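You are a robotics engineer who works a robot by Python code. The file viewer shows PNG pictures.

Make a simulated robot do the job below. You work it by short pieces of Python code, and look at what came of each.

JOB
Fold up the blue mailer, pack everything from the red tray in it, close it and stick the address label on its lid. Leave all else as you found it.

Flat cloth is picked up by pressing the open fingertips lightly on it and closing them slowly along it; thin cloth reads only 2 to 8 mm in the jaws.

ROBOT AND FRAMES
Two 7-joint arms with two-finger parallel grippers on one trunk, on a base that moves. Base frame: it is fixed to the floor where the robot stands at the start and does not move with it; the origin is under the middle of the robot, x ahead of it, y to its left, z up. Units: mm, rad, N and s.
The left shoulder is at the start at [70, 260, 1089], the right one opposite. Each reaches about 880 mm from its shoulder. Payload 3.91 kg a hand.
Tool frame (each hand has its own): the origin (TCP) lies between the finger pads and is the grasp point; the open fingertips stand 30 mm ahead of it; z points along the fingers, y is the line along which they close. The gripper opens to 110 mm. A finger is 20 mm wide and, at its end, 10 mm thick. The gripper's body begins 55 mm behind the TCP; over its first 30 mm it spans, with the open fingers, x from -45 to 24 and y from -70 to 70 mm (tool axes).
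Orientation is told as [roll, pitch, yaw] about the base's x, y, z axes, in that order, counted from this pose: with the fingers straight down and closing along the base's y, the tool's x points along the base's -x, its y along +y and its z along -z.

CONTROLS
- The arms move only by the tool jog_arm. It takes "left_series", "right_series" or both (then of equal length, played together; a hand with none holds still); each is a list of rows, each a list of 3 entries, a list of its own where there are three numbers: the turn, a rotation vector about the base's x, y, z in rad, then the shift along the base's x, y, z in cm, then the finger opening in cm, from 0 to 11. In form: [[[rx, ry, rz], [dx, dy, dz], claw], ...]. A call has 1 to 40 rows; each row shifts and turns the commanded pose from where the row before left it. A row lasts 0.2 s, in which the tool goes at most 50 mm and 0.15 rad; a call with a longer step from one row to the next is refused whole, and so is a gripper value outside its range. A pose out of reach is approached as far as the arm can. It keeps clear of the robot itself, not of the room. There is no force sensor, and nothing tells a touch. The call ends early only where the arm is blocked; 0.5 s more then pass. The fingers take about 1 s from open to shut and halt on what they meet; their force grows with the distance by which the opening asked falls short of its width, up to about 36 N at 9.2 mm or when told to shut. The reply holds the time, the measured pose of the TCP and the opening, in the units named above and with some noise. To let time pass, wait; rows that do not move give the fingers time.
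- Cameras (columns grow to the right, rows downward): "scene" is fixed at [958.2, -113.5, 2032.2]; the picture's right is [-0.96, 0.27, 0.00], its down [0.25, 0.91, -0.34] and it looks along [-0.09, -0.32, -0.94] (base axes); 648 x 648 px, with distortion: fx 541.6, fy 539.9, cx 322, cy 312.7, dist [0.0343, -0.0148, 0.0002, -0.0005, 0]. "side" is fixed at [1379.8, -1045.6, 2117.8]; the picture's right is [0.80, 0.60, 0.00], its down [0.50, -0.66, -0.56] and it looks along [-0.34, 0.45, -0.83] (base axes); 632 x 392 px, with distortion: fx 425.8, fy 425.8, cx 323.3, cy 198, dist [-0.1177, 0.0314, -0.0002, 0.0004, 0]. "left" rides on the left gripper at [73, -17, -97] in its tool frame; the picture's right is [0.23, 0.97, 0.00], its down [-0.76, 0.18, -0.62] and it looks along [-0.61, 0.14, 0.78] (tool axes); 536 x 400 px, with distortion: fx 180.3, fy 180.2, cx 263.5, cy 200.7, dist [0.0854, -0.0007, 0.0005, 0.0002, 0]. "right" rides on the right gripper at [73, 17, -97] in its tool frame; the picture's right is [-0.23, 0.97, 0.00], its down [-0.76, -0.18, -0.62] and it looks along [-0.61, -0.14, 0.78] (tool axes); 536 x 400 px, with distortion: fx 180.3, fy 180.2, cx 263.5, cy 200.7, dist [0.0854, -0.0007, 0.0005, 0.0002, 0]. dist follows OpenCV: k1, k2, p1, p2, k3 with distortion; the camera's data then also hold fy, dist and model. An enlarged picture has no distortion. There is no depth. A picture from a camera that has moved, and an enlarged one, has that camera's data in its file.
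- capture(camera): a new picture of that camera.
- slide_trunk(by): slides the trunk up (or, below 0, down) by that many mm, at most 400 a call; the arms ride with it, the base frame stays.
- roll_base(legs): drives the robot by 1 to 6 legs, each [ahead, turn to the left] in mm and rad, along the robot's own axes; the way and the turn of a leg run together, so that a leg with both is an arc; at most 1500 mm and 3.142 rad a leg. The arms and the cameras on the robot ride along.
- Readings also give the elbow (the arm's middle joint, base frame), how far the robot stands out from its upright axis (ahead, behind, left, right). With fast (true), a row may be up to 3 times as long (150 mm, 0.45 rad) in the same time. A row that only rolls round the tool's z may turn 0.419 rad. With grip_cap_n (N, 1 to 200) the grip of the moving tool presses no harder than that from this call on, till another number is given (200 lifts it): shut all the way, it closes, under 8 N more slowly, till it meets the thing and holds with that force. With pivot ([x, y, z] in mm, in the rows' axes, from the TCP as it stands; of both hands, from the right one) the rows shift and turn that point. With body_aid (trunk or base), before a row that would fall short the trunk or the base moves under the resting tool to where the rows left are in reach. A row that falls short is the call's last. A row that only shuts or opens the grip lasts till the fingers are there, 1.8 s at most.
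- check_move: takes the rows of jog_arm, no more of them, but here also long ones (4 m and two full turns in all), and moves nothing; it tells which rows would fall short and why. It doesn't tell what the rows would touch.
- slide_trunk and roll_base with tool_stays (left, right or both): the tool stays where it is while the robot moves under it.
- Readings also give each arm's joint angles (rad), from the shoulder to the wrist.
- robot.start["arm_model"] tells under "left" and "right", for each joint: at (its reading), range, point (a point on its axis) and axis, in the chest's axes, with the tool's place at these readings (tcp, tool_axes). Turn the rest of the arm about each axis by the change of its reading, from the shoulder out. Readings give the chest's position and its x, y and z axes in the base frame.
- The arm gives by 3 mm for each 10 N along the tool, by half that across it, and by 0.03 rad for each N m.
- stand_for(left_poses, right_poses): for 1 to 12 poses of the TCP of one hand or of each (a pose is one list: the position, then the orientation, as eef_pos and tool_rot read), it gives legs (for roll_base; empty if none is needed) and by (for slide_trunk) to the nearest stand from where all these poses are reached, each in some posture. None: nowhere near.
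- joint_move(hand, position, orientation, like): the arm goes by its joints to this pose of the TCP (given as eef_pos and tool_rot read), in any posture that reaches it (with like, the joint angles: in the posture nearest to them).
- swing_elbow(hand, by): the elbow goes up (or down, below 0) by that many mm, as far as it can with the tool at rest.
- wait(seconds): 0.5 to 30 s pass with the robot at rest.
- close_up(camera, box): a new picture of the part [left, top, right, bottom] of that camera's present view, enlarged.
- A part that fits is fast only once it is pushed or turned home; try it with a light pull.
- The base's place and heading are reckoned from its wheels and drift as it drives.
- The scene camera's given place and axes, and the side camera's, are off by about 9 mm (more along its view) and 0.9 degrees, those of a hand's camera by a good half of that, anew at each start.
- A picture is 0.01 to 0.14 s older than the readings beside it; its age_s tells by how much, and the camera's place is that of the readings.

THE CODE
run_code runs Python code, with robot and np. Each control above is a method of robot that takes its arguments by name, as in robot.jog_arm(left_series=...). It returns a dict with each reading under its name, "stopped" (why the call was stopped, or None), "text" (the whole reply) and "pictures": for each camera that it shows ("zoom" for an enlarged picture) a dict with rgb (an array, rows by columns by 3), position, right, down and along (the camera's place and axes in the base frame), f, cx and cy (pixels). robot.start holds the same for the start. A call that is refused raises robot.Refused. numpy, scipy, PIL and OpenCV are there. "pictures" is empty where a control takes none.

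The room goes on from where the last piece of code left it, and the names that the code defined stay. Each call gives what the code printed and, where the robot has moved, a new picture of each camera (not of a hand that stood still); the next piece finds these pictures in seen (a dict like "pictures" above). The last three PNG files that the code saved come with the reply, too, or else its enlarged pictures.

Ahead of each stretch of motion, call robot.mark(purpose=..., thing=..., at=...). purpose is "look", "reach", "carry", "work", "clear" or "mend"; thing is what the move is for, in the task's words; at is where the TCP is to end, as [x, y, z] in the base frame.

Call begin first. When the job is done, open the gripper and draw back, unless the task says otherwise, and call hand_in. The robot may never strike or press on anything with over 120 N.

Request:
begin()

```text
The code runs in /workdir/runs/start0.
time: 0.0
left_eef_pos: [595.8, 38.4, 1100.9]
left_tool_rot: [0.001, -0.001, 0.0]
left_opening: 109.6
left_joint angles: [2.271, -0.288, -2.412, 0.775, -1.456, 1.185, 2.386]
left_elbow: [359.2, 132.9, 1301.6]
right_eef_pos: [371.0, -413.6, 1119.7]
right_tool_rot: [0.001, 0.0, -0.001]
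right_opening: 110.0
right_joint angles: [-0.063, 2.494, 0.326, 2.054, -1.166, 0.874, 2.44]
right_elbow: [120.6, -480.3, 1393.2]
trunk travel left (down, up): [-599.0, 341.0]
robot x, y, heading: [4.6, -1.1, -0.003]
stands out: [649.0, 284.0, 331.0, 562.0]
chest position: [0.0, -0.4, 1089.9]
chest axes: [[1.0, 0.0, -0.0002], [0.0, 1.0, 0.0002], [0.0002, -0.0002, 1.0]]
at 0 s; pictures: scene, right, left, side
```

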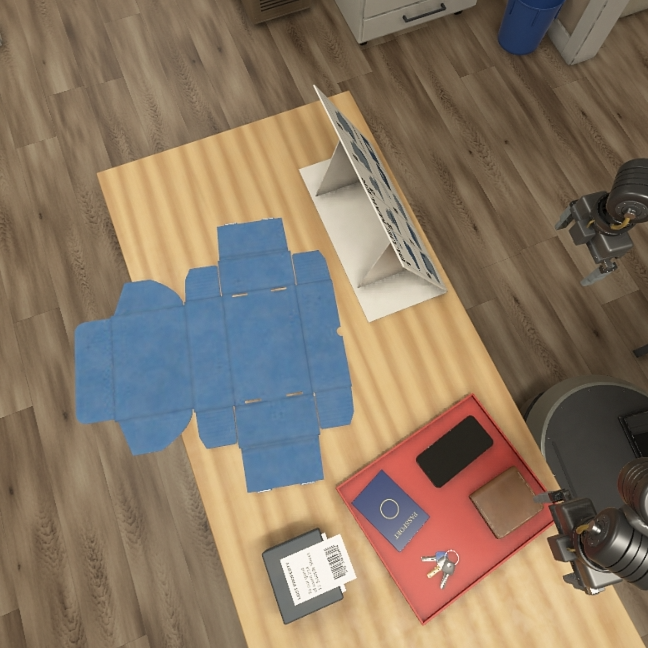

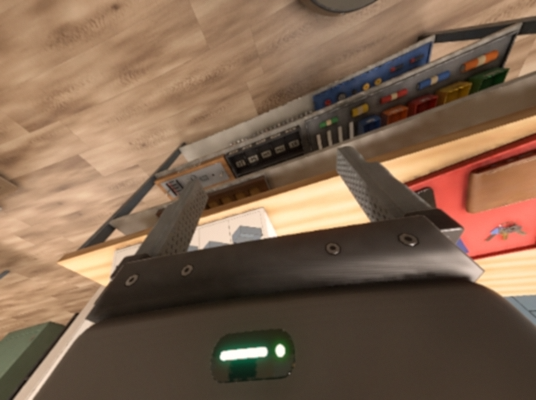

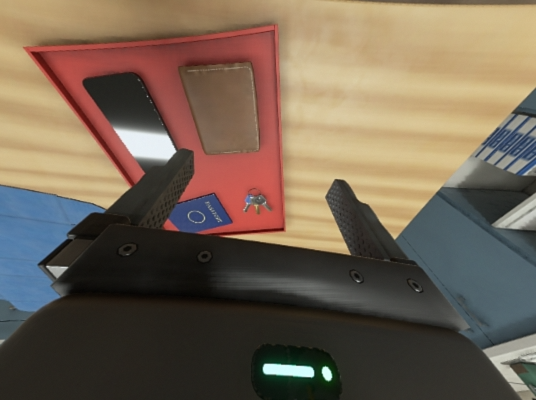

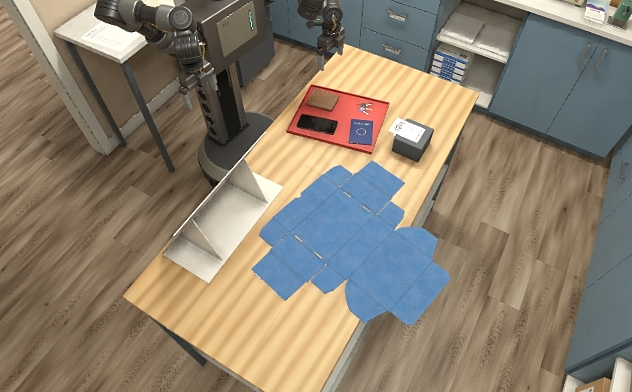

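```python
from PIL import Image
import cv2
print(robot.start.keys())
for k,v in robot.start['pictures'].items():
    print(k,{a:(b if a!='rgb' else b.shape) for a,b in v.items()})
print(robot.start['arm_model'])
r=robot.close_up(camera='scene',box=[60,200,380,520])
Image.fromarray(r['pictures']['zoom']['rgb']).save('a.png')
print({a:(b if a!='rgb' else b.shape) for a,b in r['pictures']['zoom'].items()})
r=robot.close_up(camera='scene',box=[280,70,540,330])
Image.fromarray(r['pictures']['zoom']['rgb']).save('b.png')
r=robot.close_up(camera='side',box=[230,140,470,340])
Image.fromarray(r['pictures']['zoom']['rgb']).save('c.png')
```

```text
dict_keys(['stopped', 'text', 'time', 'left_eef_pos', 'left_tool_rot', 'left_opening', 'left_joint angles', 'left_elbow', 'right_eef_pos', 'right_tool_rot', 'right_opening', 'right_joint angles', 'right_elbow', 'trunk travel left (down, up)', 'robot x, y, heading', 'stands out', 'chest position', 'chest axes', 'pictures', 'arm_model'])
scene {'position': array([ 958.2, -113.5, 2032.2]), 'right': array([-0.9633,  0.2685,  0.    ]), 'down': array([ 0.2529,  0.9076, -0.3352]), 'along': array([-0.09  , -0.3229, -0.9422]), 'f': 541.6, 'cx': 322.0, 'cy': 312.7, 'fy': 539.9, 'dist': array([ 0.0343, -0.0148,  0.0002, -0.0005,  0.    ]), 'model': 'radial', 'age_s': 0.045, 'rgb': (648, 648, 3)}
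right {'position': array([ 297. , -398.3, 1217.6]), 'right': array([0.2263, 0.9741, 0.0012]), 'down': array([ 0.7629, -0.178 ,  0.6215]), 'along': array([ 0.6056, -0.1397, -0.7834]), 'f': 180.3, 'cx': 263.5, 'cy': 200.7, 'fy': 180.2, 'dist': array([ 0.0854, -0.0007,  0.0005,  0.0002,  0.    ]), 'model': 'radial', 'age_s': 0.032, 'rgb': (400, 536, 3)}
left {'position': array([ 522.4,   22.4, 1198.2]), 'right': array([-2.277e-01,  9.738e-01, -4.000e-04]), 'down': array([0.7613, 0.1783, 0.6234]), 'along': array([ 0.607 ,  0.1417, -0.782 ]), 'f': 180.3, 'cx': 263.5, 'cy': 200.7, 'fy': 180.2, 'dist': array([ 0.0854, -0.0007,  0.0005,  0.0002,  0.    ]), 'model': 'radial', 'age_s': 0.046, 'rgb': (400, 536, 3)}
side {'position': array([ 1379.8, -1045.6,  2117.8]), 'right': array([0.7962, 0.605 , 0.    ]), 'down': array([ 0.5001, -0.6582, -0.5627]), 'along': array([-0.3404,  0.448 , -0.8267]), 'f': 425.8, 'cx': 323.3, 'cy': 198.0, 'fy': 425.8, 'dist': array([-0.1177,  0.0314, -0.0002,  0.0004,  0.    ]), 'model': 'radial', 'age_s': 0.023, 'rgb': (392, 632, 3)}
{'left': {'at': [2.2698, -0.28833, -2.41152, 0.77405, -1.45578, 1.18455, 2.38621], 'range': [[-1.15192, 2.96706], [-0.40143, 2.56563], [-2.56563, 2.56563], [0.03491, 2.51327], [-1.46608, 1.46608], [-2.00713, 2.00713], [-3.00197, 3.00197]], 'point': [[69.8, 188.0, 0.0], [69.8, 260.4, 0.0], [153.1, 228.1, 70.1], [357.9, 133.0, 212.1], [542.4, -9.9, 230.9], [594.7, 39.3, 201.7], [594.7, 39.3, 146.7]], 'axis': [[0.0, -1.0, 0.0002], [-0.6436, 0.0002, 0.7654], [-0.7338, 0.2842, -0.6171], [0.5914, 0.7142, -0.3743], [-0.2739, -0.2586, -0.9263], [-0.6855, 0.728, -0.0006], [-0.0005, 0.0004, 1.0]], 'slides': [False, False, False, False, False, False, False], 'tcp': [594.8, 39.2, 11.7], 'tool_axes': [[-1.0, 0.0001, -0.0005], [0.0001,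 1.0, -0.0004], [0.0005, -0.0004, -1.0]]}, 'right': {'at': [-0.06283, 2.49425, 0.32655, 2.05443, -1.16605, 0.87493, 2.44032], 'range': [[-1.15192, 2.96706], [-0.40143, 2.56563], [-2.56563, 2.56563], [0.03491, 2.51327], [-1.46608, 1.46608], [-2.00713, 2.00713], [-3.00197, 3.00197]], 'point': [[69.8, -187.6, 0.1], [69.8, -259.9, 0.1], [75.5, -328.4, 90.5], [118.4, -480.1, 305.6], [324.9, -375.4, 270.9], [370.4, -413.7, 221.1], [370.4, -413.7, 166.1]], 'axis': [[0.0, -1.0, 0.0002], [-0.998, 0.0, 0.0627], [0.05, -0.603, 0.7962], [-0.2844, 0.7556, 0.5901], [0.4895, -0.4148, 0.767], [0.6457, 0.7636, 0.0008], [0.0, 0.0011, -1.0]], 'slides': [False, False, False, False, False, False, False], 'tcp': [370.3, -413.5, 31.1], 'tool_axes': [[-1.0, 0.0007, 0.0], [0.0007, 1.0, 0.0011], [0.0, 0.0011, -1.0]]}}
{'position': array([ 958.2, -113.5, 2032.2]), 'right': array([-0.9633,  0.2685,  0.    ]), 'down': array([ 0.2529,  0.9076, -0.3352]), 'along': array([-0.09  , -0.3229, -0.9422]), 'f': 1097.7, 'cx': 528.5, 'cy': 228.6, 'age_s': 0.045, 'rgb': (648, 648, 3)}
at 0 s; pictures: a.png, b.png, c.png
```

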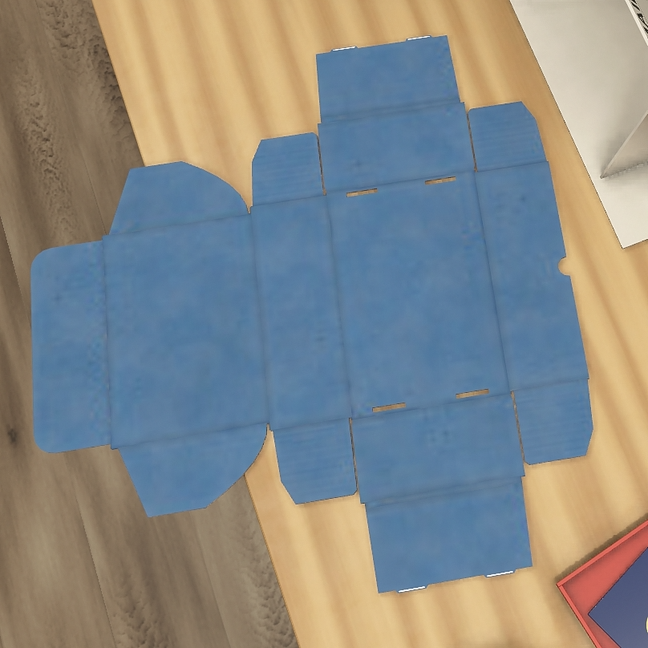

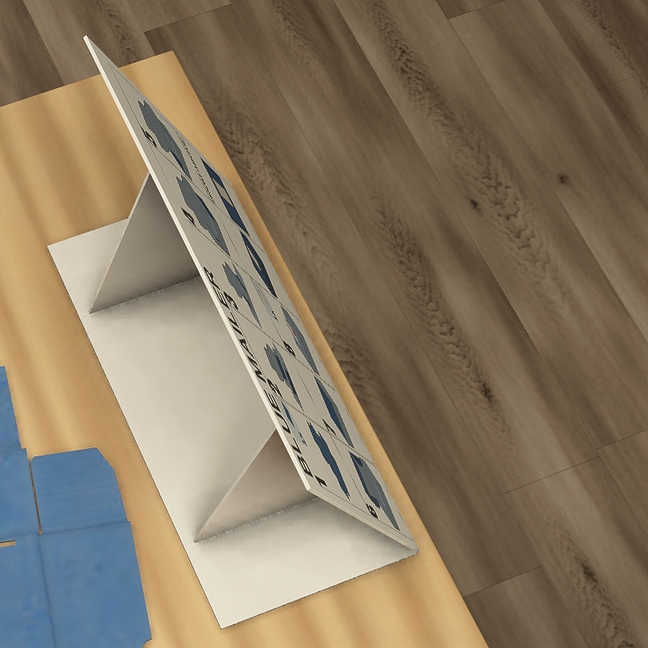

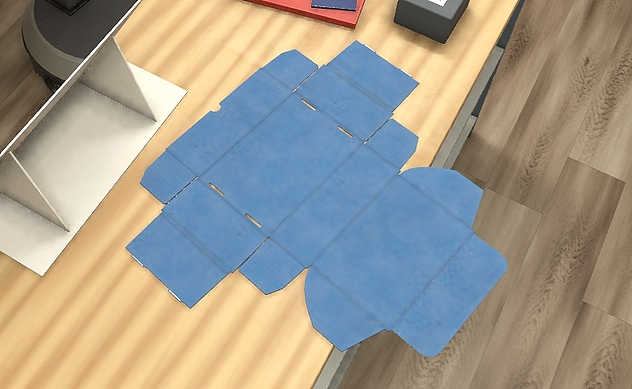

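```python
r=robot.close_up(camera='right',box=[90,170,290,290])
Image.fromarray(r['pictures']['zoom']['rgb']).save('a.png')
r=robot.close_up(camera='scene',box=[330,380,580,630])
Image.fromarray(r['pictures']['zoom']['rgb']).save('b.png')
r=robot.close_up(camera='scene',box=[250,515,370,635])
Image.fromarray(r['pictures']['zoom']['rgb']).save('c.png')
```

```text
at 0 s; pictures: a.png, b.png, c.png
```

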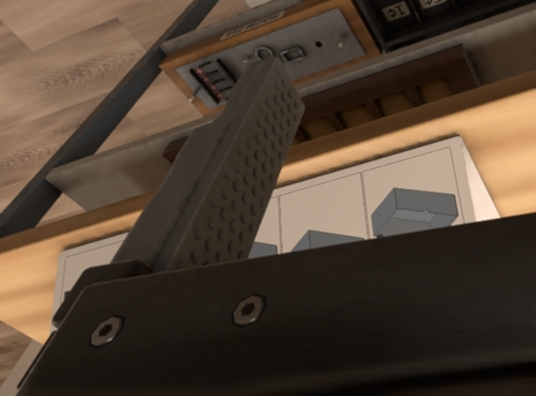

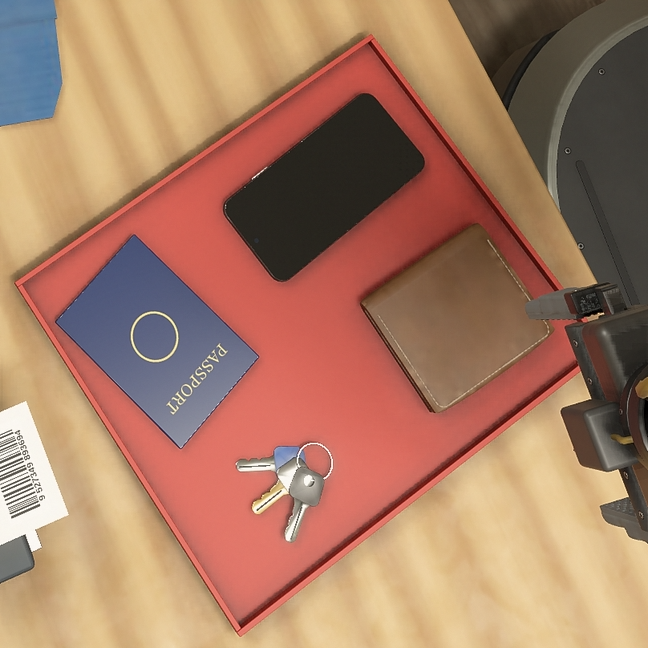

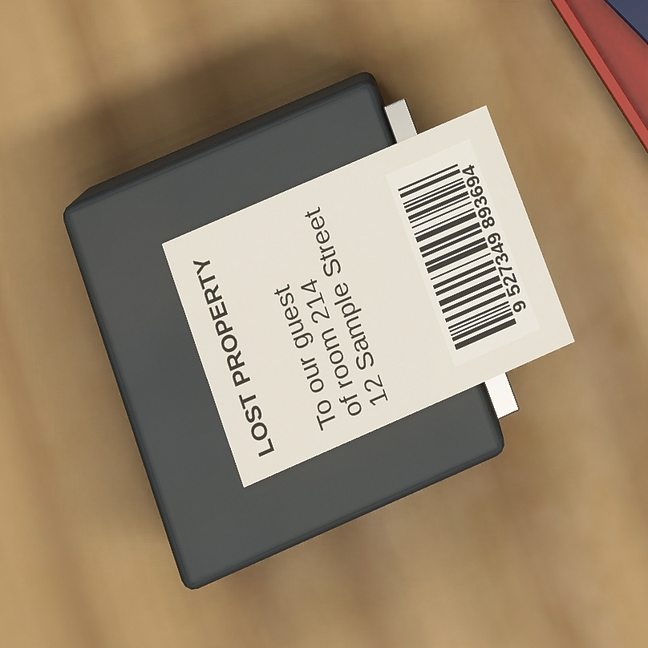

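```python
import numpy as np, cv2
from scipy.spatial.transform import Rotation as Rot
from PIL import Image, ImageDraw
np.set_printoptions(precision=3,suppress=True,linewidth=160)
def K(p): return np.array([[p['f'],0,p['cx']],[0,p.get('fy',p['f']),p['cy']],[0,0,1.]])
def D(p): return np.array(p.get('dist',np.zeros(5)),float)
def Rc(p): return np.array([p['right'],p['down'],p['along']],float)
def ray(p,uv):
    n=cv2.undistortPointsIter(np.array(uv,float).reshape(-1,1,2),K(p),D(p),None,None,(3,50,1e-9)).reshape(-1,2)
    d=np.c_[n,np.ones(len(n))]@Rc(p)
    return d/np.linalg.norm(d,axis=1)[:,None]
def onz(p,uv,z):
    d=ray(p,uv); o=np.array(p['position'],float)
    return o+d*((z-o[2])/d[:,2])[:,None]
def proj(p,X):
    X=np.array(X,float).reshape(-1,3)
    c=(X-np.array(p['position']))@Rc(p).T
    x=c[:,0]/c[:,2];y=c[:,1]/c[:,2]
    k1,k2,p1,p2,k3=D(p); r2=x*x+y*y
    rad=1+k1*r2+k2*r2**2+k3*r2**3
    xd=x*rad+2*p1*x*y+p2*(r2+2*x*x); yd=y*rad+p1*(r2+2*y*y)+2*p2*x*y
    return np.c_[p['f']*xd+p['cx'],p.get('fy',p['f'])*yd+p['cy']]
def tri(obs):
    A=np.zeros((3,3));b=np.zeros(3);L=[]
    for p,uv in obs:
        d=ray(p,[uv])[0];o=np.array(p['position'],float)
        M=np.eye(3)-np.outer(d,d);A+=M;b+=M@o;L.append((M,o))
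    X=np.linalg.solve(A,b)
    return X,[round(float(np.linalg.norm(M@(X-o))),1) for M,o in L]
def zoom(cam,box):
    return robot.close_up(camera=cam,box=[int(round(x)) for x in box])['pictures']['zoom']
def save(img,name):
    if isinstance(img,dict): img=img['rgb']
    Image.fromarray(np.ascontiguousarray(img)).save(name)
S0=robot.start['pictures']['scene'];D0=robot.start['pictures']['side'];L0=robot.start['pictures']['left'];R0=robot.start['pictures']['right']
# table corners, tray corners
for n,a,b in [('tab far-right',(97,173),(124,296)),]:
    pass
print('table corner',tri([(S0,(348,91)),(D0,(124,296))]))
print('tray',tri([(S0,(473,393.5)),(D0,(287,131))]))
print('tray',tri([(S0,(336.5,487)),(D0,(372,153))]))
print('tray',tri([(S0,(422.5,625)),(D0,(389,102))]))
print('card top',tri([(S0,(314.5,85)),(D0,(164.5,243))]))
print('card top',tri([(S0,(403.5,268)),(D0,(244,157))]))
print('card base',tri([(S0,(299,169)),(D0,(209,283))]))
print('card base',tri([(S0,(369,322)),(D0,(284,186))]))
print('flat',tri([(S0,(218,226)),(D0,(285,301))]))
print('flat',tri([(S0,(247.5,492.5)),(D0,(405.5,183))]))
print('flat',tri([(S0,(324,481)),(D0,(374,161))]))
print('flat',tri([(S0,(282,218)),(D0,(251.5,270))]))
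```

```text
table corner (array([  629.614, -1046.852,   928.82 ]), [0.6, 0.6])
tray (array([ 599.316, -240.277,  930.659]), [3.6, 3.6])
tray (array([ 918.532, -140.024,  936.775]), [4.2, 4.2])
tray (array([833.39 , 118.578, 945.502]), [8.4, 8.4])
card top (array([ 753.754, -885.35 , 1163.27 ]), [6.7, 6.7])
card top (array([ 670.397, -500.679, 1068.615]), [19.3, 19.3])
card base (array([ 806.839, -855.912,  932.475]), [1.5, 1.5])
card base (array([ 758.324, -444.586,  933.041]), [3.9, 3.9])
flat (array([1023.593, -758.582,  930.998]), [1.7, 1.7])
flat (array([1084.782, -177.173,  930.955]), [5.3, 5.3])
flat (array([ 939.178, -157.232,  923.374]), [3.4, 3.4])
flat (array([ 877.012, -743.433,  924.912]), [2.1, 2.1])
at 0 s; pictures: none, as the robot has not moved
```

```python
# card face corners in scene px, from b.png earlier (box 280,70,540,330)
z=zoom('scene',[280,70,540,330])
zp=z
cor=np.array([(311,490),(87,38),(243,196),(417,549)],float) # TL(1) TR BR BL guess
rays=ray(zp,cor)
tiles=[]
for (x,y) in [(300,75),(325,125),(350,175),(350,200)]:
    tiles.append(zoom('scene',[x,y,x+108,y+108]))
n=np.array(zp['along'])
W,H=1500,700
# homography from card px to normalized camera coords
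nc=np.c_[(cor[:,0]-zp['cx'])/zp['f'],(cor[:,1]-zp['cy'])/zp['f']]
Hm=cv2.getPerspectiveTransform(np.float32([(50,50),(W-50,50),(W-50,H-50),(50,H-50)]),np.float32(nc))
acc=np.zeros((H,W,3));w=np.zeros((H,W,1))
for t in tiles:
    M=K(t)@Hm
    im=cv2.warpPerspective(t['rgb'],M,(W,H),flags=cv2.WARP_INVERSE_MAP|cv2.INTER_CUBIC)
    m=cv2.warpPerspective(np.ones(t['rgb'].shape[:2],np.float32),M,(W,H),flags=cv2.WARP_INVERSE_MAP)[...,None]>0.99
    acc+=im*m;w+=m
out=(acc/np.maximum(w,1)).astype(np.uint8)
save(out,'a.png')
save(tiles[0],'b.png')
```

```text
at 0 s; pictures: a.png, b.png
```

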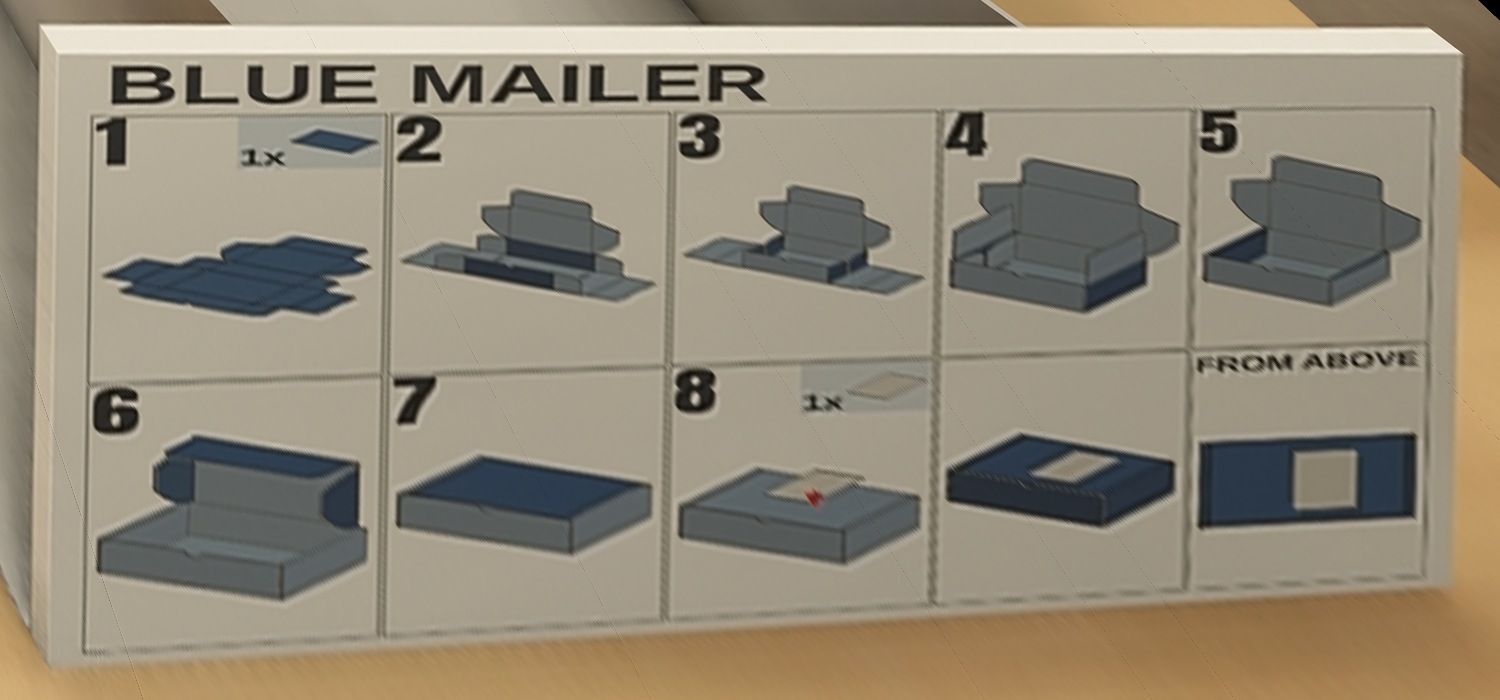

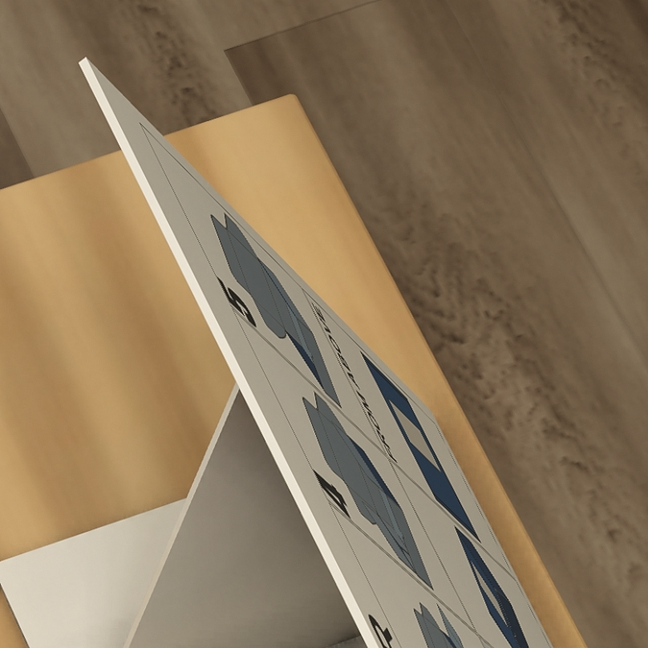

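```python
def ortho(pics,z,x0,x1,y0,y1,s=1.0,grid=50):
    # image: up = +x, left = +y
    W=int((y1-y0)*s);H=int((x1-x0)*s)
    jj,ii=np.meshgrid(np.arange(W),np.arange(H))
    X=np.stack([x1-ii/s,y1-jj/s,np.full(ii.shape,z,float)],-1).reshape(-1,3)
    acc=np.zeros((H,W,3));w=np.zeros((H,W,1))
    for p in pics:
        uv=proj(p,X).reshape(H,W,2).astype(np.float32)
        im=cv2.remap(p['rgb'],uv[...,0],uv[...,1],cv2.INTER_CUBIC)
        h_,w_=p['rgb'].shape[:2]
        m=((uv[...,0]>2)&(uv[...,0]<w_-3)&(uv[...,1]>2)&(uv[...,1]<h_-3))[...,None]
        acc+=im*m;w+=m
    out=(acc/np.maximum(w,1)).astype(np.uint8)
    if grid:
        im=Image.fromarray(out);d=ImageDraw.Draw(im,'RGBA')
        for x in range(int(np.ceil(x0/grid))*grid,int(x1)+1,grid):
            d.line([(0,(x1-x)*s),(W,(x1-x)*s)],fill=(255,255,255,60));d.text((2,(x1-x)*s),str(x),fill=(255,255,0,255))
        for y in range(int(np.ceil(y0/grid))*grid,int(y1)+1,grid):
            d.line([((y1-y)*s,0),((y1-y)*s,H)],fill=(255,255,255,60));d.text(((y1-y)*s+2,2),str(y),fill=(255,255,0,255))
        out=np.array(im)
    return out
def tiles_of(cam,box,size):
    out=[]
    x0,y0,x1,y1=box
    nx=int(np.ceil((x1-x0)/(size*0.95)));ny=int(np.ceil((y1-y0)/(size*0.95)))
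    for x in np.linspace(x0,x1-size,nx):
        for y in np.linspace(y0,y1-size,ny):
            out.append(zoom(cam,[x,y,x+size,y+size]))
    return out
T0=tiles_of('scene',[60,195,375,510],110)
save(ortho(T0,929,750,1400,-800,-120,2.0),'a.png')
save(ortho([S0],929,300,1450,-1100,400,0.9,100),'b.png')
```

```text
at 0 s; pictures: a.png, b.png
```

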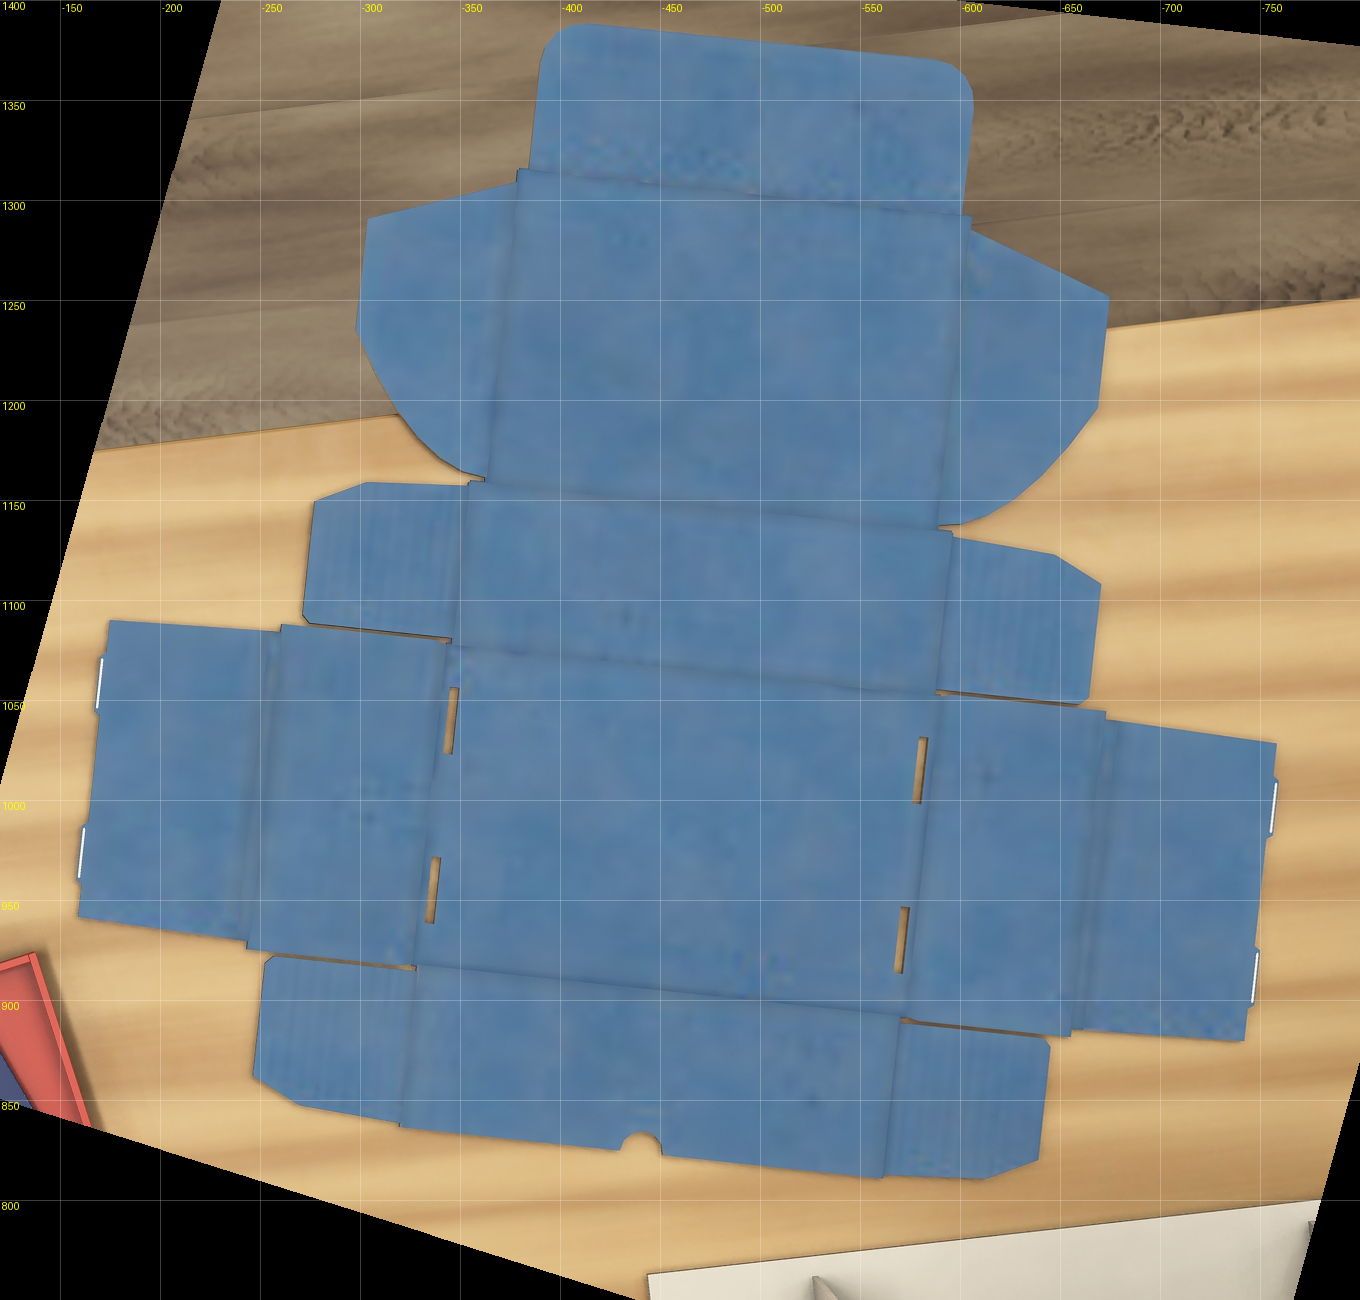

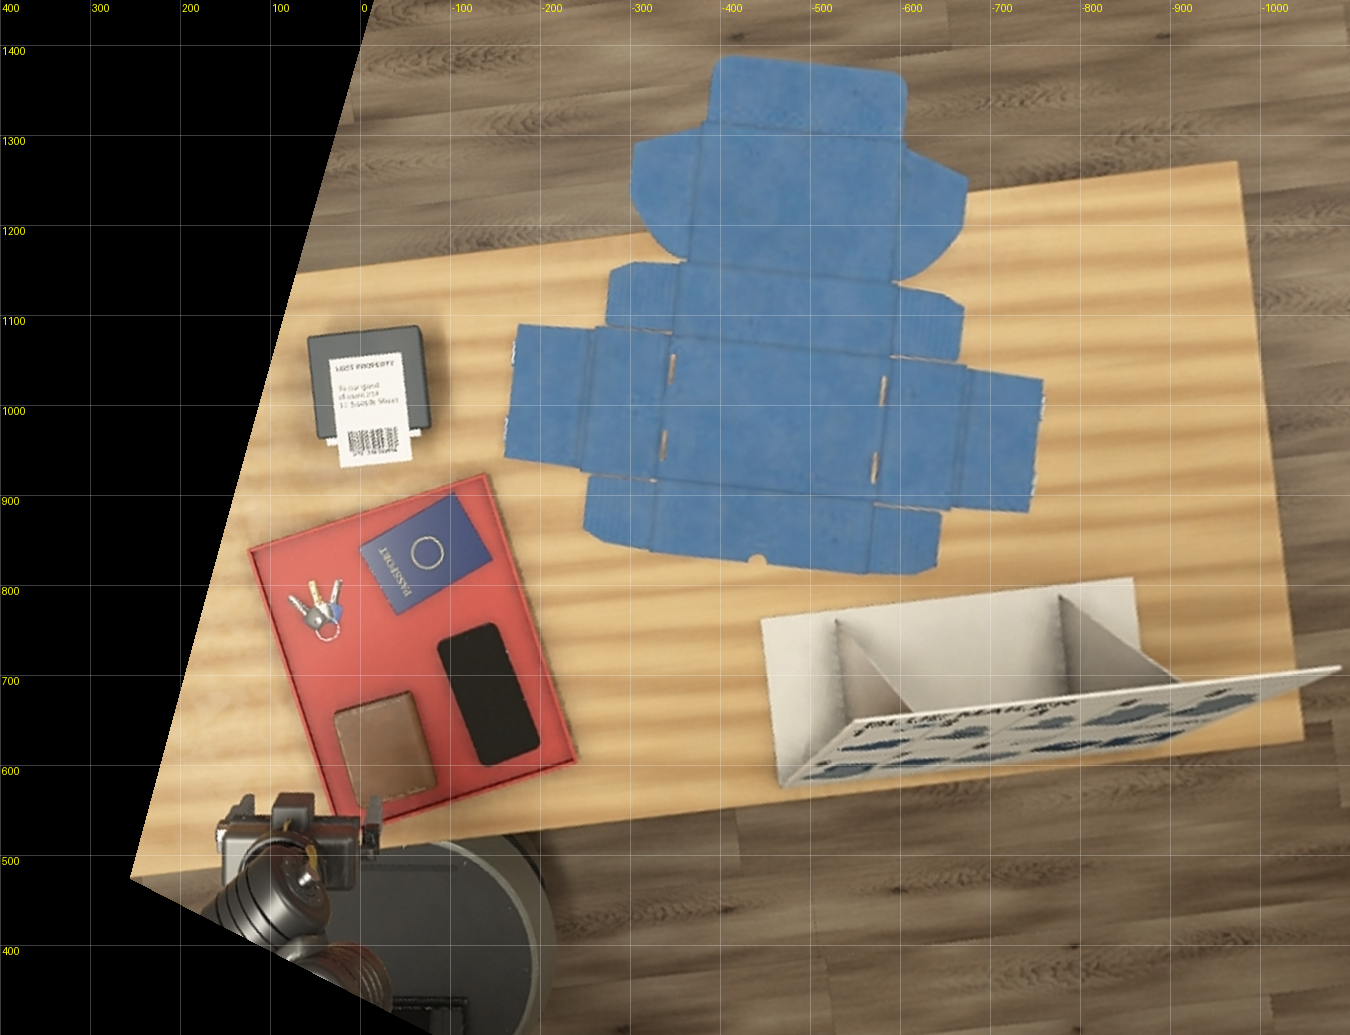

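```python
save(zoom('side',[240,240,345,305]),'a.png')
save(zoom('side',[320,155,425,220]),'b.png')
save(zoom('left',[0,170,160,330]),'c.png')
```

```text
at 0 s; pictures: a.png, b.png, c.png
```

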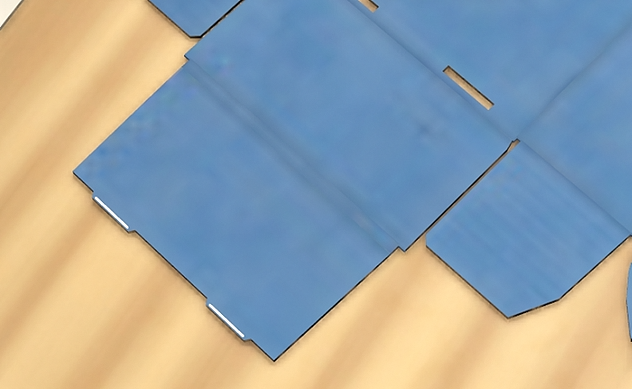

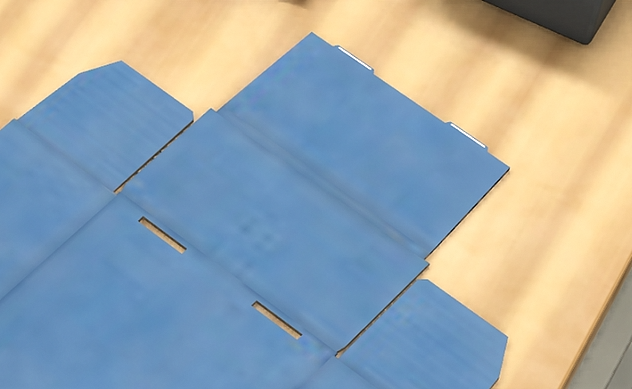

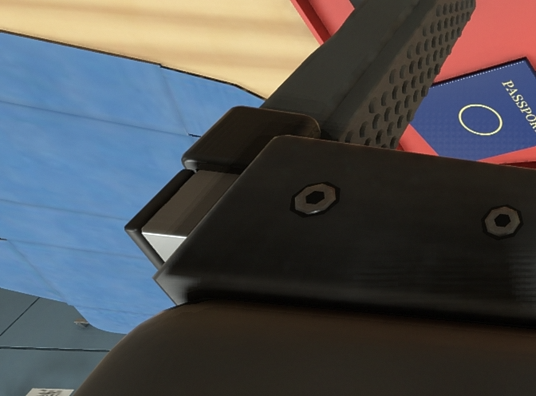

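```python
za=zoom('scene',[540,170,648,300]);save(za,'a.png')
zb=zoom('scene',[520,480,648,608]);save(zb,'b.png')
zc=zoom('side',[150,30,260,120]);save(zc,'c.png')
for z in (za,zb,zc): print(z['rgb'].shape)
def Rtool(rpy): return Rot.from_euler('xyz',rpy).as_matrix()@np.diag([-1.,1,-1])
st=robot.start
for h,zs in (('right',(za,zc)),('left',(zb,))):
    R=Rtool(st[h+'_tool_rot']);p=np.array(st[h+'_eef_pos'])
    for z in zs:
        print(h,proj(z,[p+R@np.array([sx*10,sy*55,30]) for sy in(-1,1) for sx in(-1,1)]))
```

```text
(648, 648, 3)
(648, 648, 3)
(389, 632, 3)
right [[159.345 320.062]
 [206.74  307.806]
 [278.93  571.702]
 [327.77  558.576]]
right [[278.309 348.981]
 [261.909 338.77 ]
 [372.666 277.211]
 [356.374 267.659]]
left [[116.571 133.019]
 [173.002 115.675]
 [256.001 490.066]
 [314.446 471.269]]
at 0 s; pictures: a.png, b.png, c.png
```

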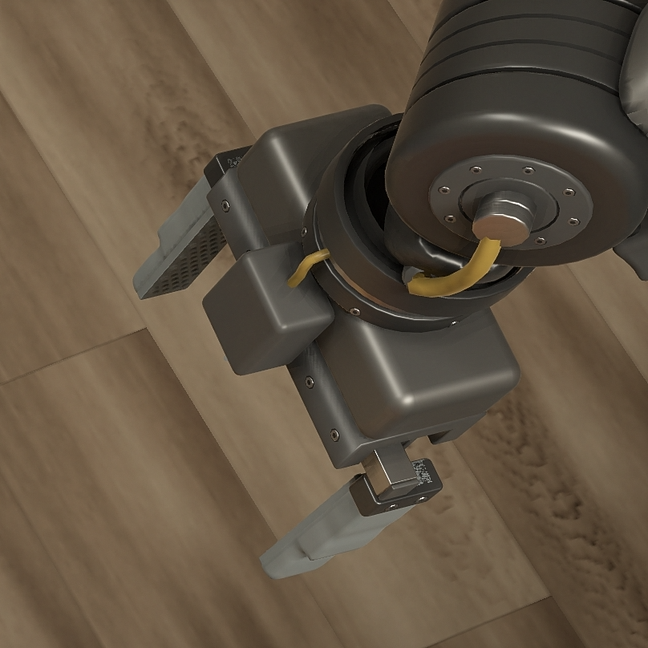

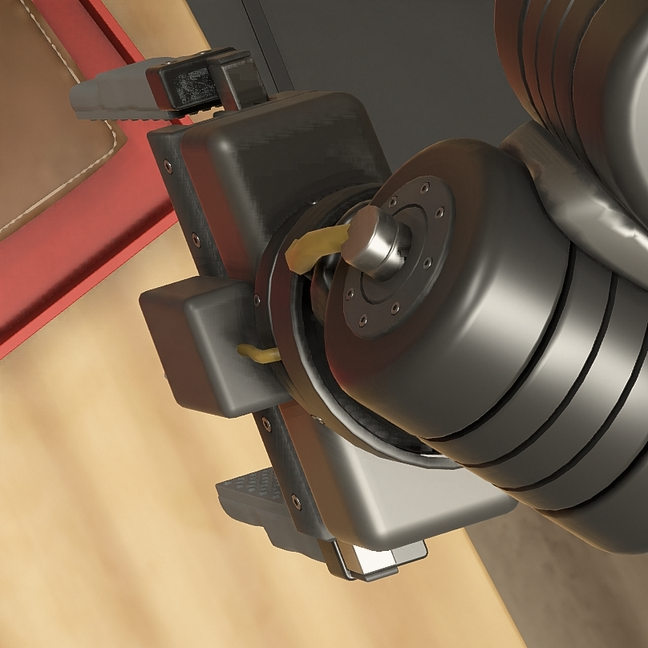

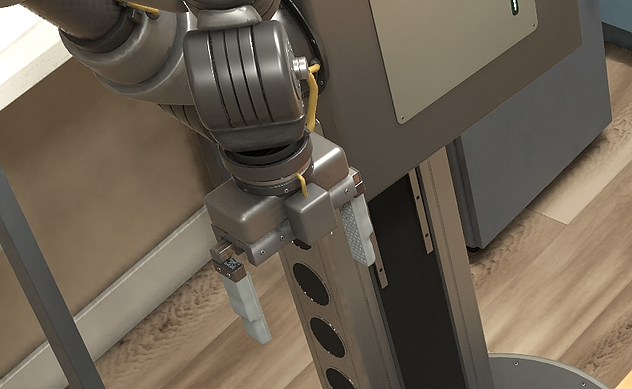

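```python
save(zoom('right',[40,0,536,370]),'a.png')
save(zoom('side',[140,60,400,221]),'b.png')
save(zoom('side',[300,100,632,392]),'c.png')
```

```text
at 0 s; pictures: a.png, b.png, c.png
```

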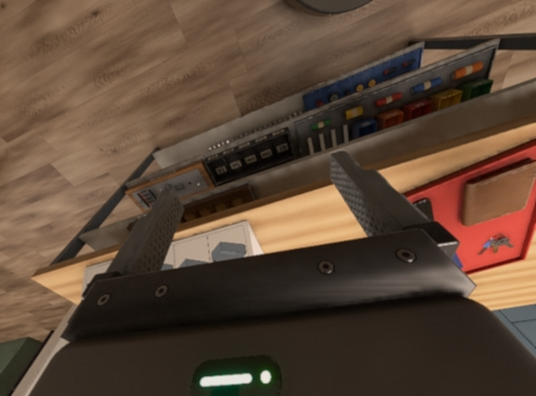

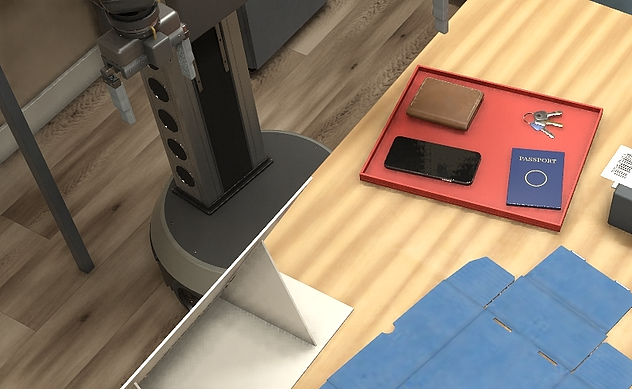

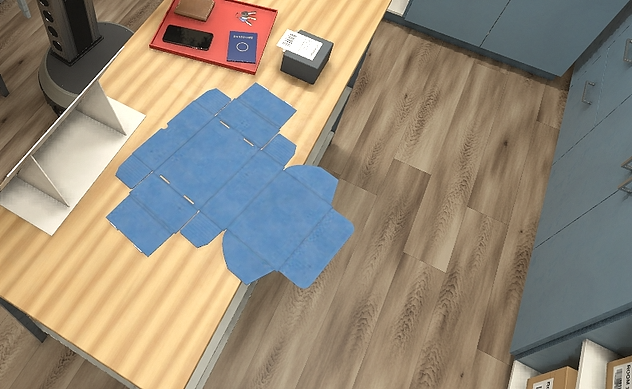

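```python
print('legs',onz(R0,[(183,146),(435,36)],0))
print('table edge in R',onz(R0,[(59,263),(230,205),(450,137),(535,115)],928))
print('table edge in S',onz(S0,[(350,91),(500,375),(640,636)],928))
print('far edge in S',onz(S0,[(97,173),(246,640)],928))
print('base front edge in R', onz(R0,[(335,12),(305,3),(375,3)],100),onz(R0,[(335,12)],250))
save(zoom('right',[150,0,536,200]),'a.png')
# base outline
for z in (200,250,300):
    print(z,onz(S0,[(528,415),(560,382),(600,375),(533,445)],z))
zb=zoom('scene',[280,70,540,330]); zc=zoom('side',[150,140,300,290]);save(zc,'b.png')
save(ortho([D0],0,-800,2800,-2200,1800,0.3,200),'c.png')
```

```text
legs [[  649.598 -1042.01      0.   ]
 [  460.738   389.198     0.   ]]
table edge in R [[ 597.525 -988.761  928.   ]
 [ 516.15  -520.491  928.   ]
 [ 465.319 -149.517  928.   ]
 [ 460.474  -63.089  928.   ]]
table edge in S [[  625.058 -1045.766   928.   ]
 [  534.375  -260.577   928.   ]
 [  475.772   242.125   928.   ]]
far edge in S [[1270.472 -973.4    928.   ]
 [1146.641   64.154  928.   ]]
base front edge in R [[ 259.67   -85.778  100.   ]
 [ 205.31  -203.7    100.   ]
 [ 278.      65.16   100.   ]] [[ 264.681 -127.723  250.   ]]
200 [[ 216.701 -205.116  200.   ]
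 [  67.919 -280.623  200.   ]
 [ -72.89  -267.164  200.   ]
 [ 239.712 -109.796  200.   ]]
250 [[ 236.936 -202.616  250.   ]
 [  92.214 -276.062  250.   ]
 [ -44.752 -262.97   250.   ]
 [ 259.319 -109.898  250.   ]]
300 [[ 257.172 -200.115  300.   ]
 [ 116.51  -271.501  300.   ]
 [ -16.614 -258.777  300.   ]
 [ 278.926 -109.999  300.   ]]
at 0 s; pictures: a.png, b.png, c.png
```

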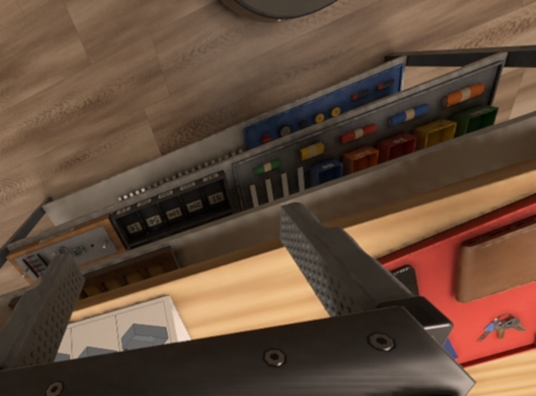

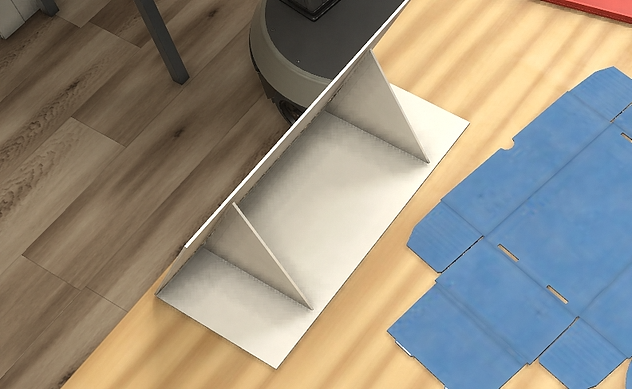

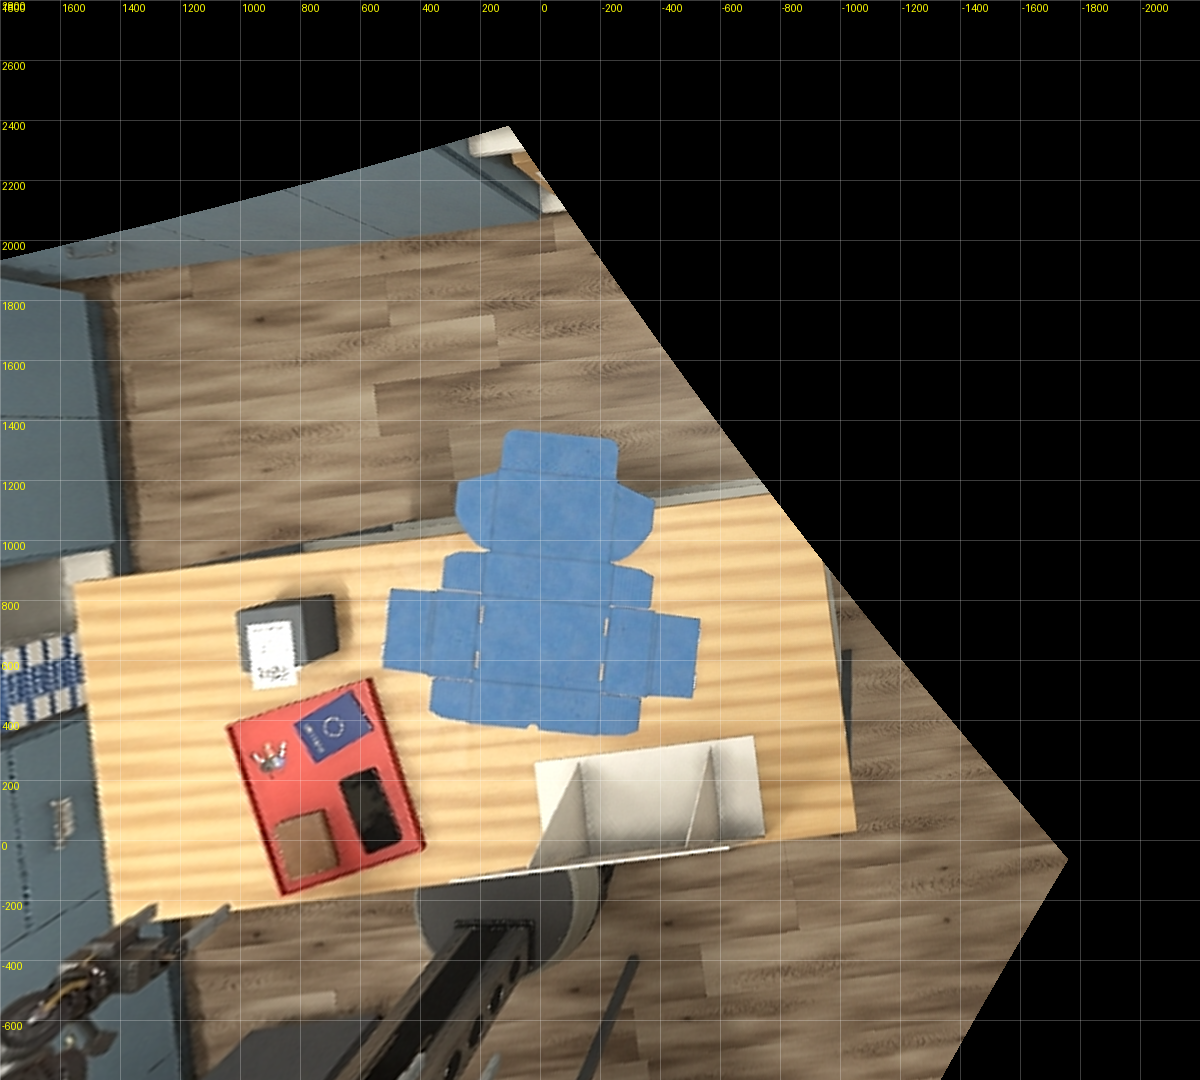

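```python
zs=zoom('scene',[280,70,540,330]); zd=zoom('side',[140,110,330,300])
save(zd,'a.png')
zs2=zoom('scene',[250,515,370,635]); zd2=zoom('side',[370,110,460,170]); save(zd2,'b.png')
zd3=zoom('side',[280,75,400,160]); save(zd3,'c.png')
```

```text
at 0 s; pictures: a.png, b.png, c.png
```

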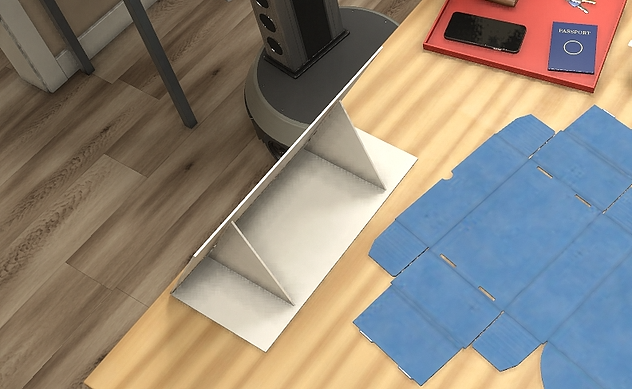

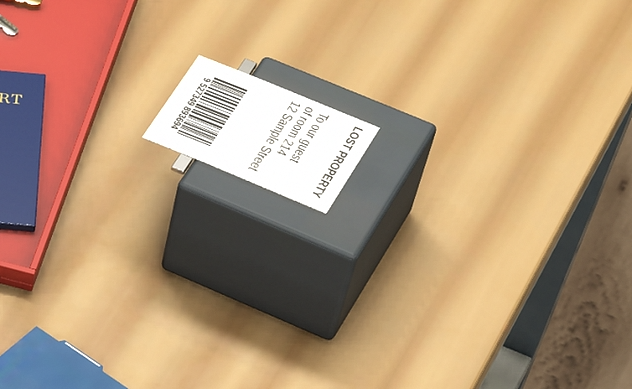

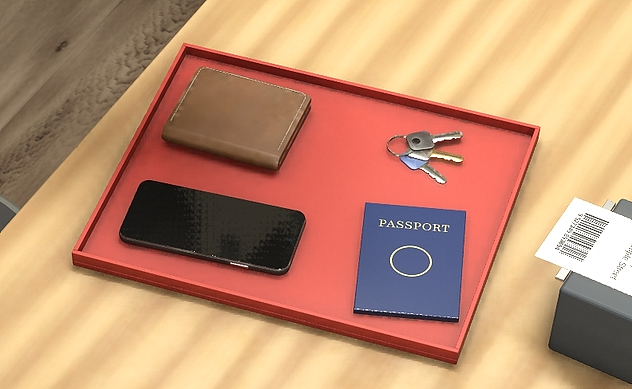

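```python
print('card top R',tri([(zs,(85,37)),(zd,(192,257))]))
print('card top L',tri([(zs,(309,491)),(zd,(383,47))]))
print('card base',tri([(zs,(48,246)),(zd,(265,351))]),tri([(zs,(220,628)),(zd,(417,158))]))
lab=[((162,243),(329,214)),((244,487),(380,128)),((575,342),(199,56)),((486,105),(141,139))]
for a,b in lab: print('label',tri([(zs2,a),(zd2,b)]))
print('disp',tri([(zs2,(66,213)),(zd2,(354,258))]),tri([(zs2,(190,586)),(zd2,(435,127))]))
zs3=zoom('scene',[330,380,580,630])
for n,a,b in [('pass',(135,235),(354,309)),('pass',(56,322),(459,318)),('pass',(180,447),(466,211)),('pass',(258,356),(365,203)),
              ('tray',(371,35),(72,251)),('tray',(16,284),(459,352)),('tray',(240,636),(540,127)),
              ('wallet',(360,301),(279,160)),('wallet',(438,412),(310,96))]:
    print(n,tri([(zs3,a),(zd3,b)]))
import inspect
print([a for a in dir(robot) if not a.startswith('_')])
```

```text
card top R (array([ 763.986, -863.626, 1184.248]), [2.3, 2.3])
card top L (array([ 716.302, -449.218, 1180.875]), [3.4, 3.4])
card base (array([ 805.821, -855.933,  932.293]), [2.9, 2.9]) (array([ 758.232, -447.113,  929.022]), [5.7, 5.7])
label (array([1046.43 ,  -51.34 , 1001.973]), [5.5, 5.5])
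label (array([1037.75 ,   22.517, 1002.166]), [6.6, 6.6])
label (array([926.219,  11.561, 998.836]), [6.7, 6.7])
label (array([934.032, -63.013, 998.031]), [6.6, 6.6])
disp (array([1073.394,  -68.475, 1000.013]), [6.4, 6.4]) (array([1061.042,   44.839,  999.305]), [6.6, 6.6])
pass (array([ 822.833, -147.908,  936.118]), [6.2, 6.2])
pass (array([ 897.29 , -105.082,  937.984]), [6.1, 6.1])
pass (array([836.075,  -1.371, 938.722]), [6.6, 6.6])
pass (array([761.612, -43.66 , 936.04 ]), [7.1, 7.1])
tray (array([ 600.069, -241.421,  939.303]), [6.2, 6.2])
tray (array([ 918.475, -138.117,  941.488]), [5.9, 5.9])
tray (array([833.568, 120.958, 941.913]), [7.3, 7.3])
wallet (array([680.969, -59.784, 951.019]), [6.5, 6.5])
wallet (array([652.481,  25.505, 945.919]), [6.9, 6.9])
['Refused', 'start']
at 0 s; pictures: 046_zoom.png
```

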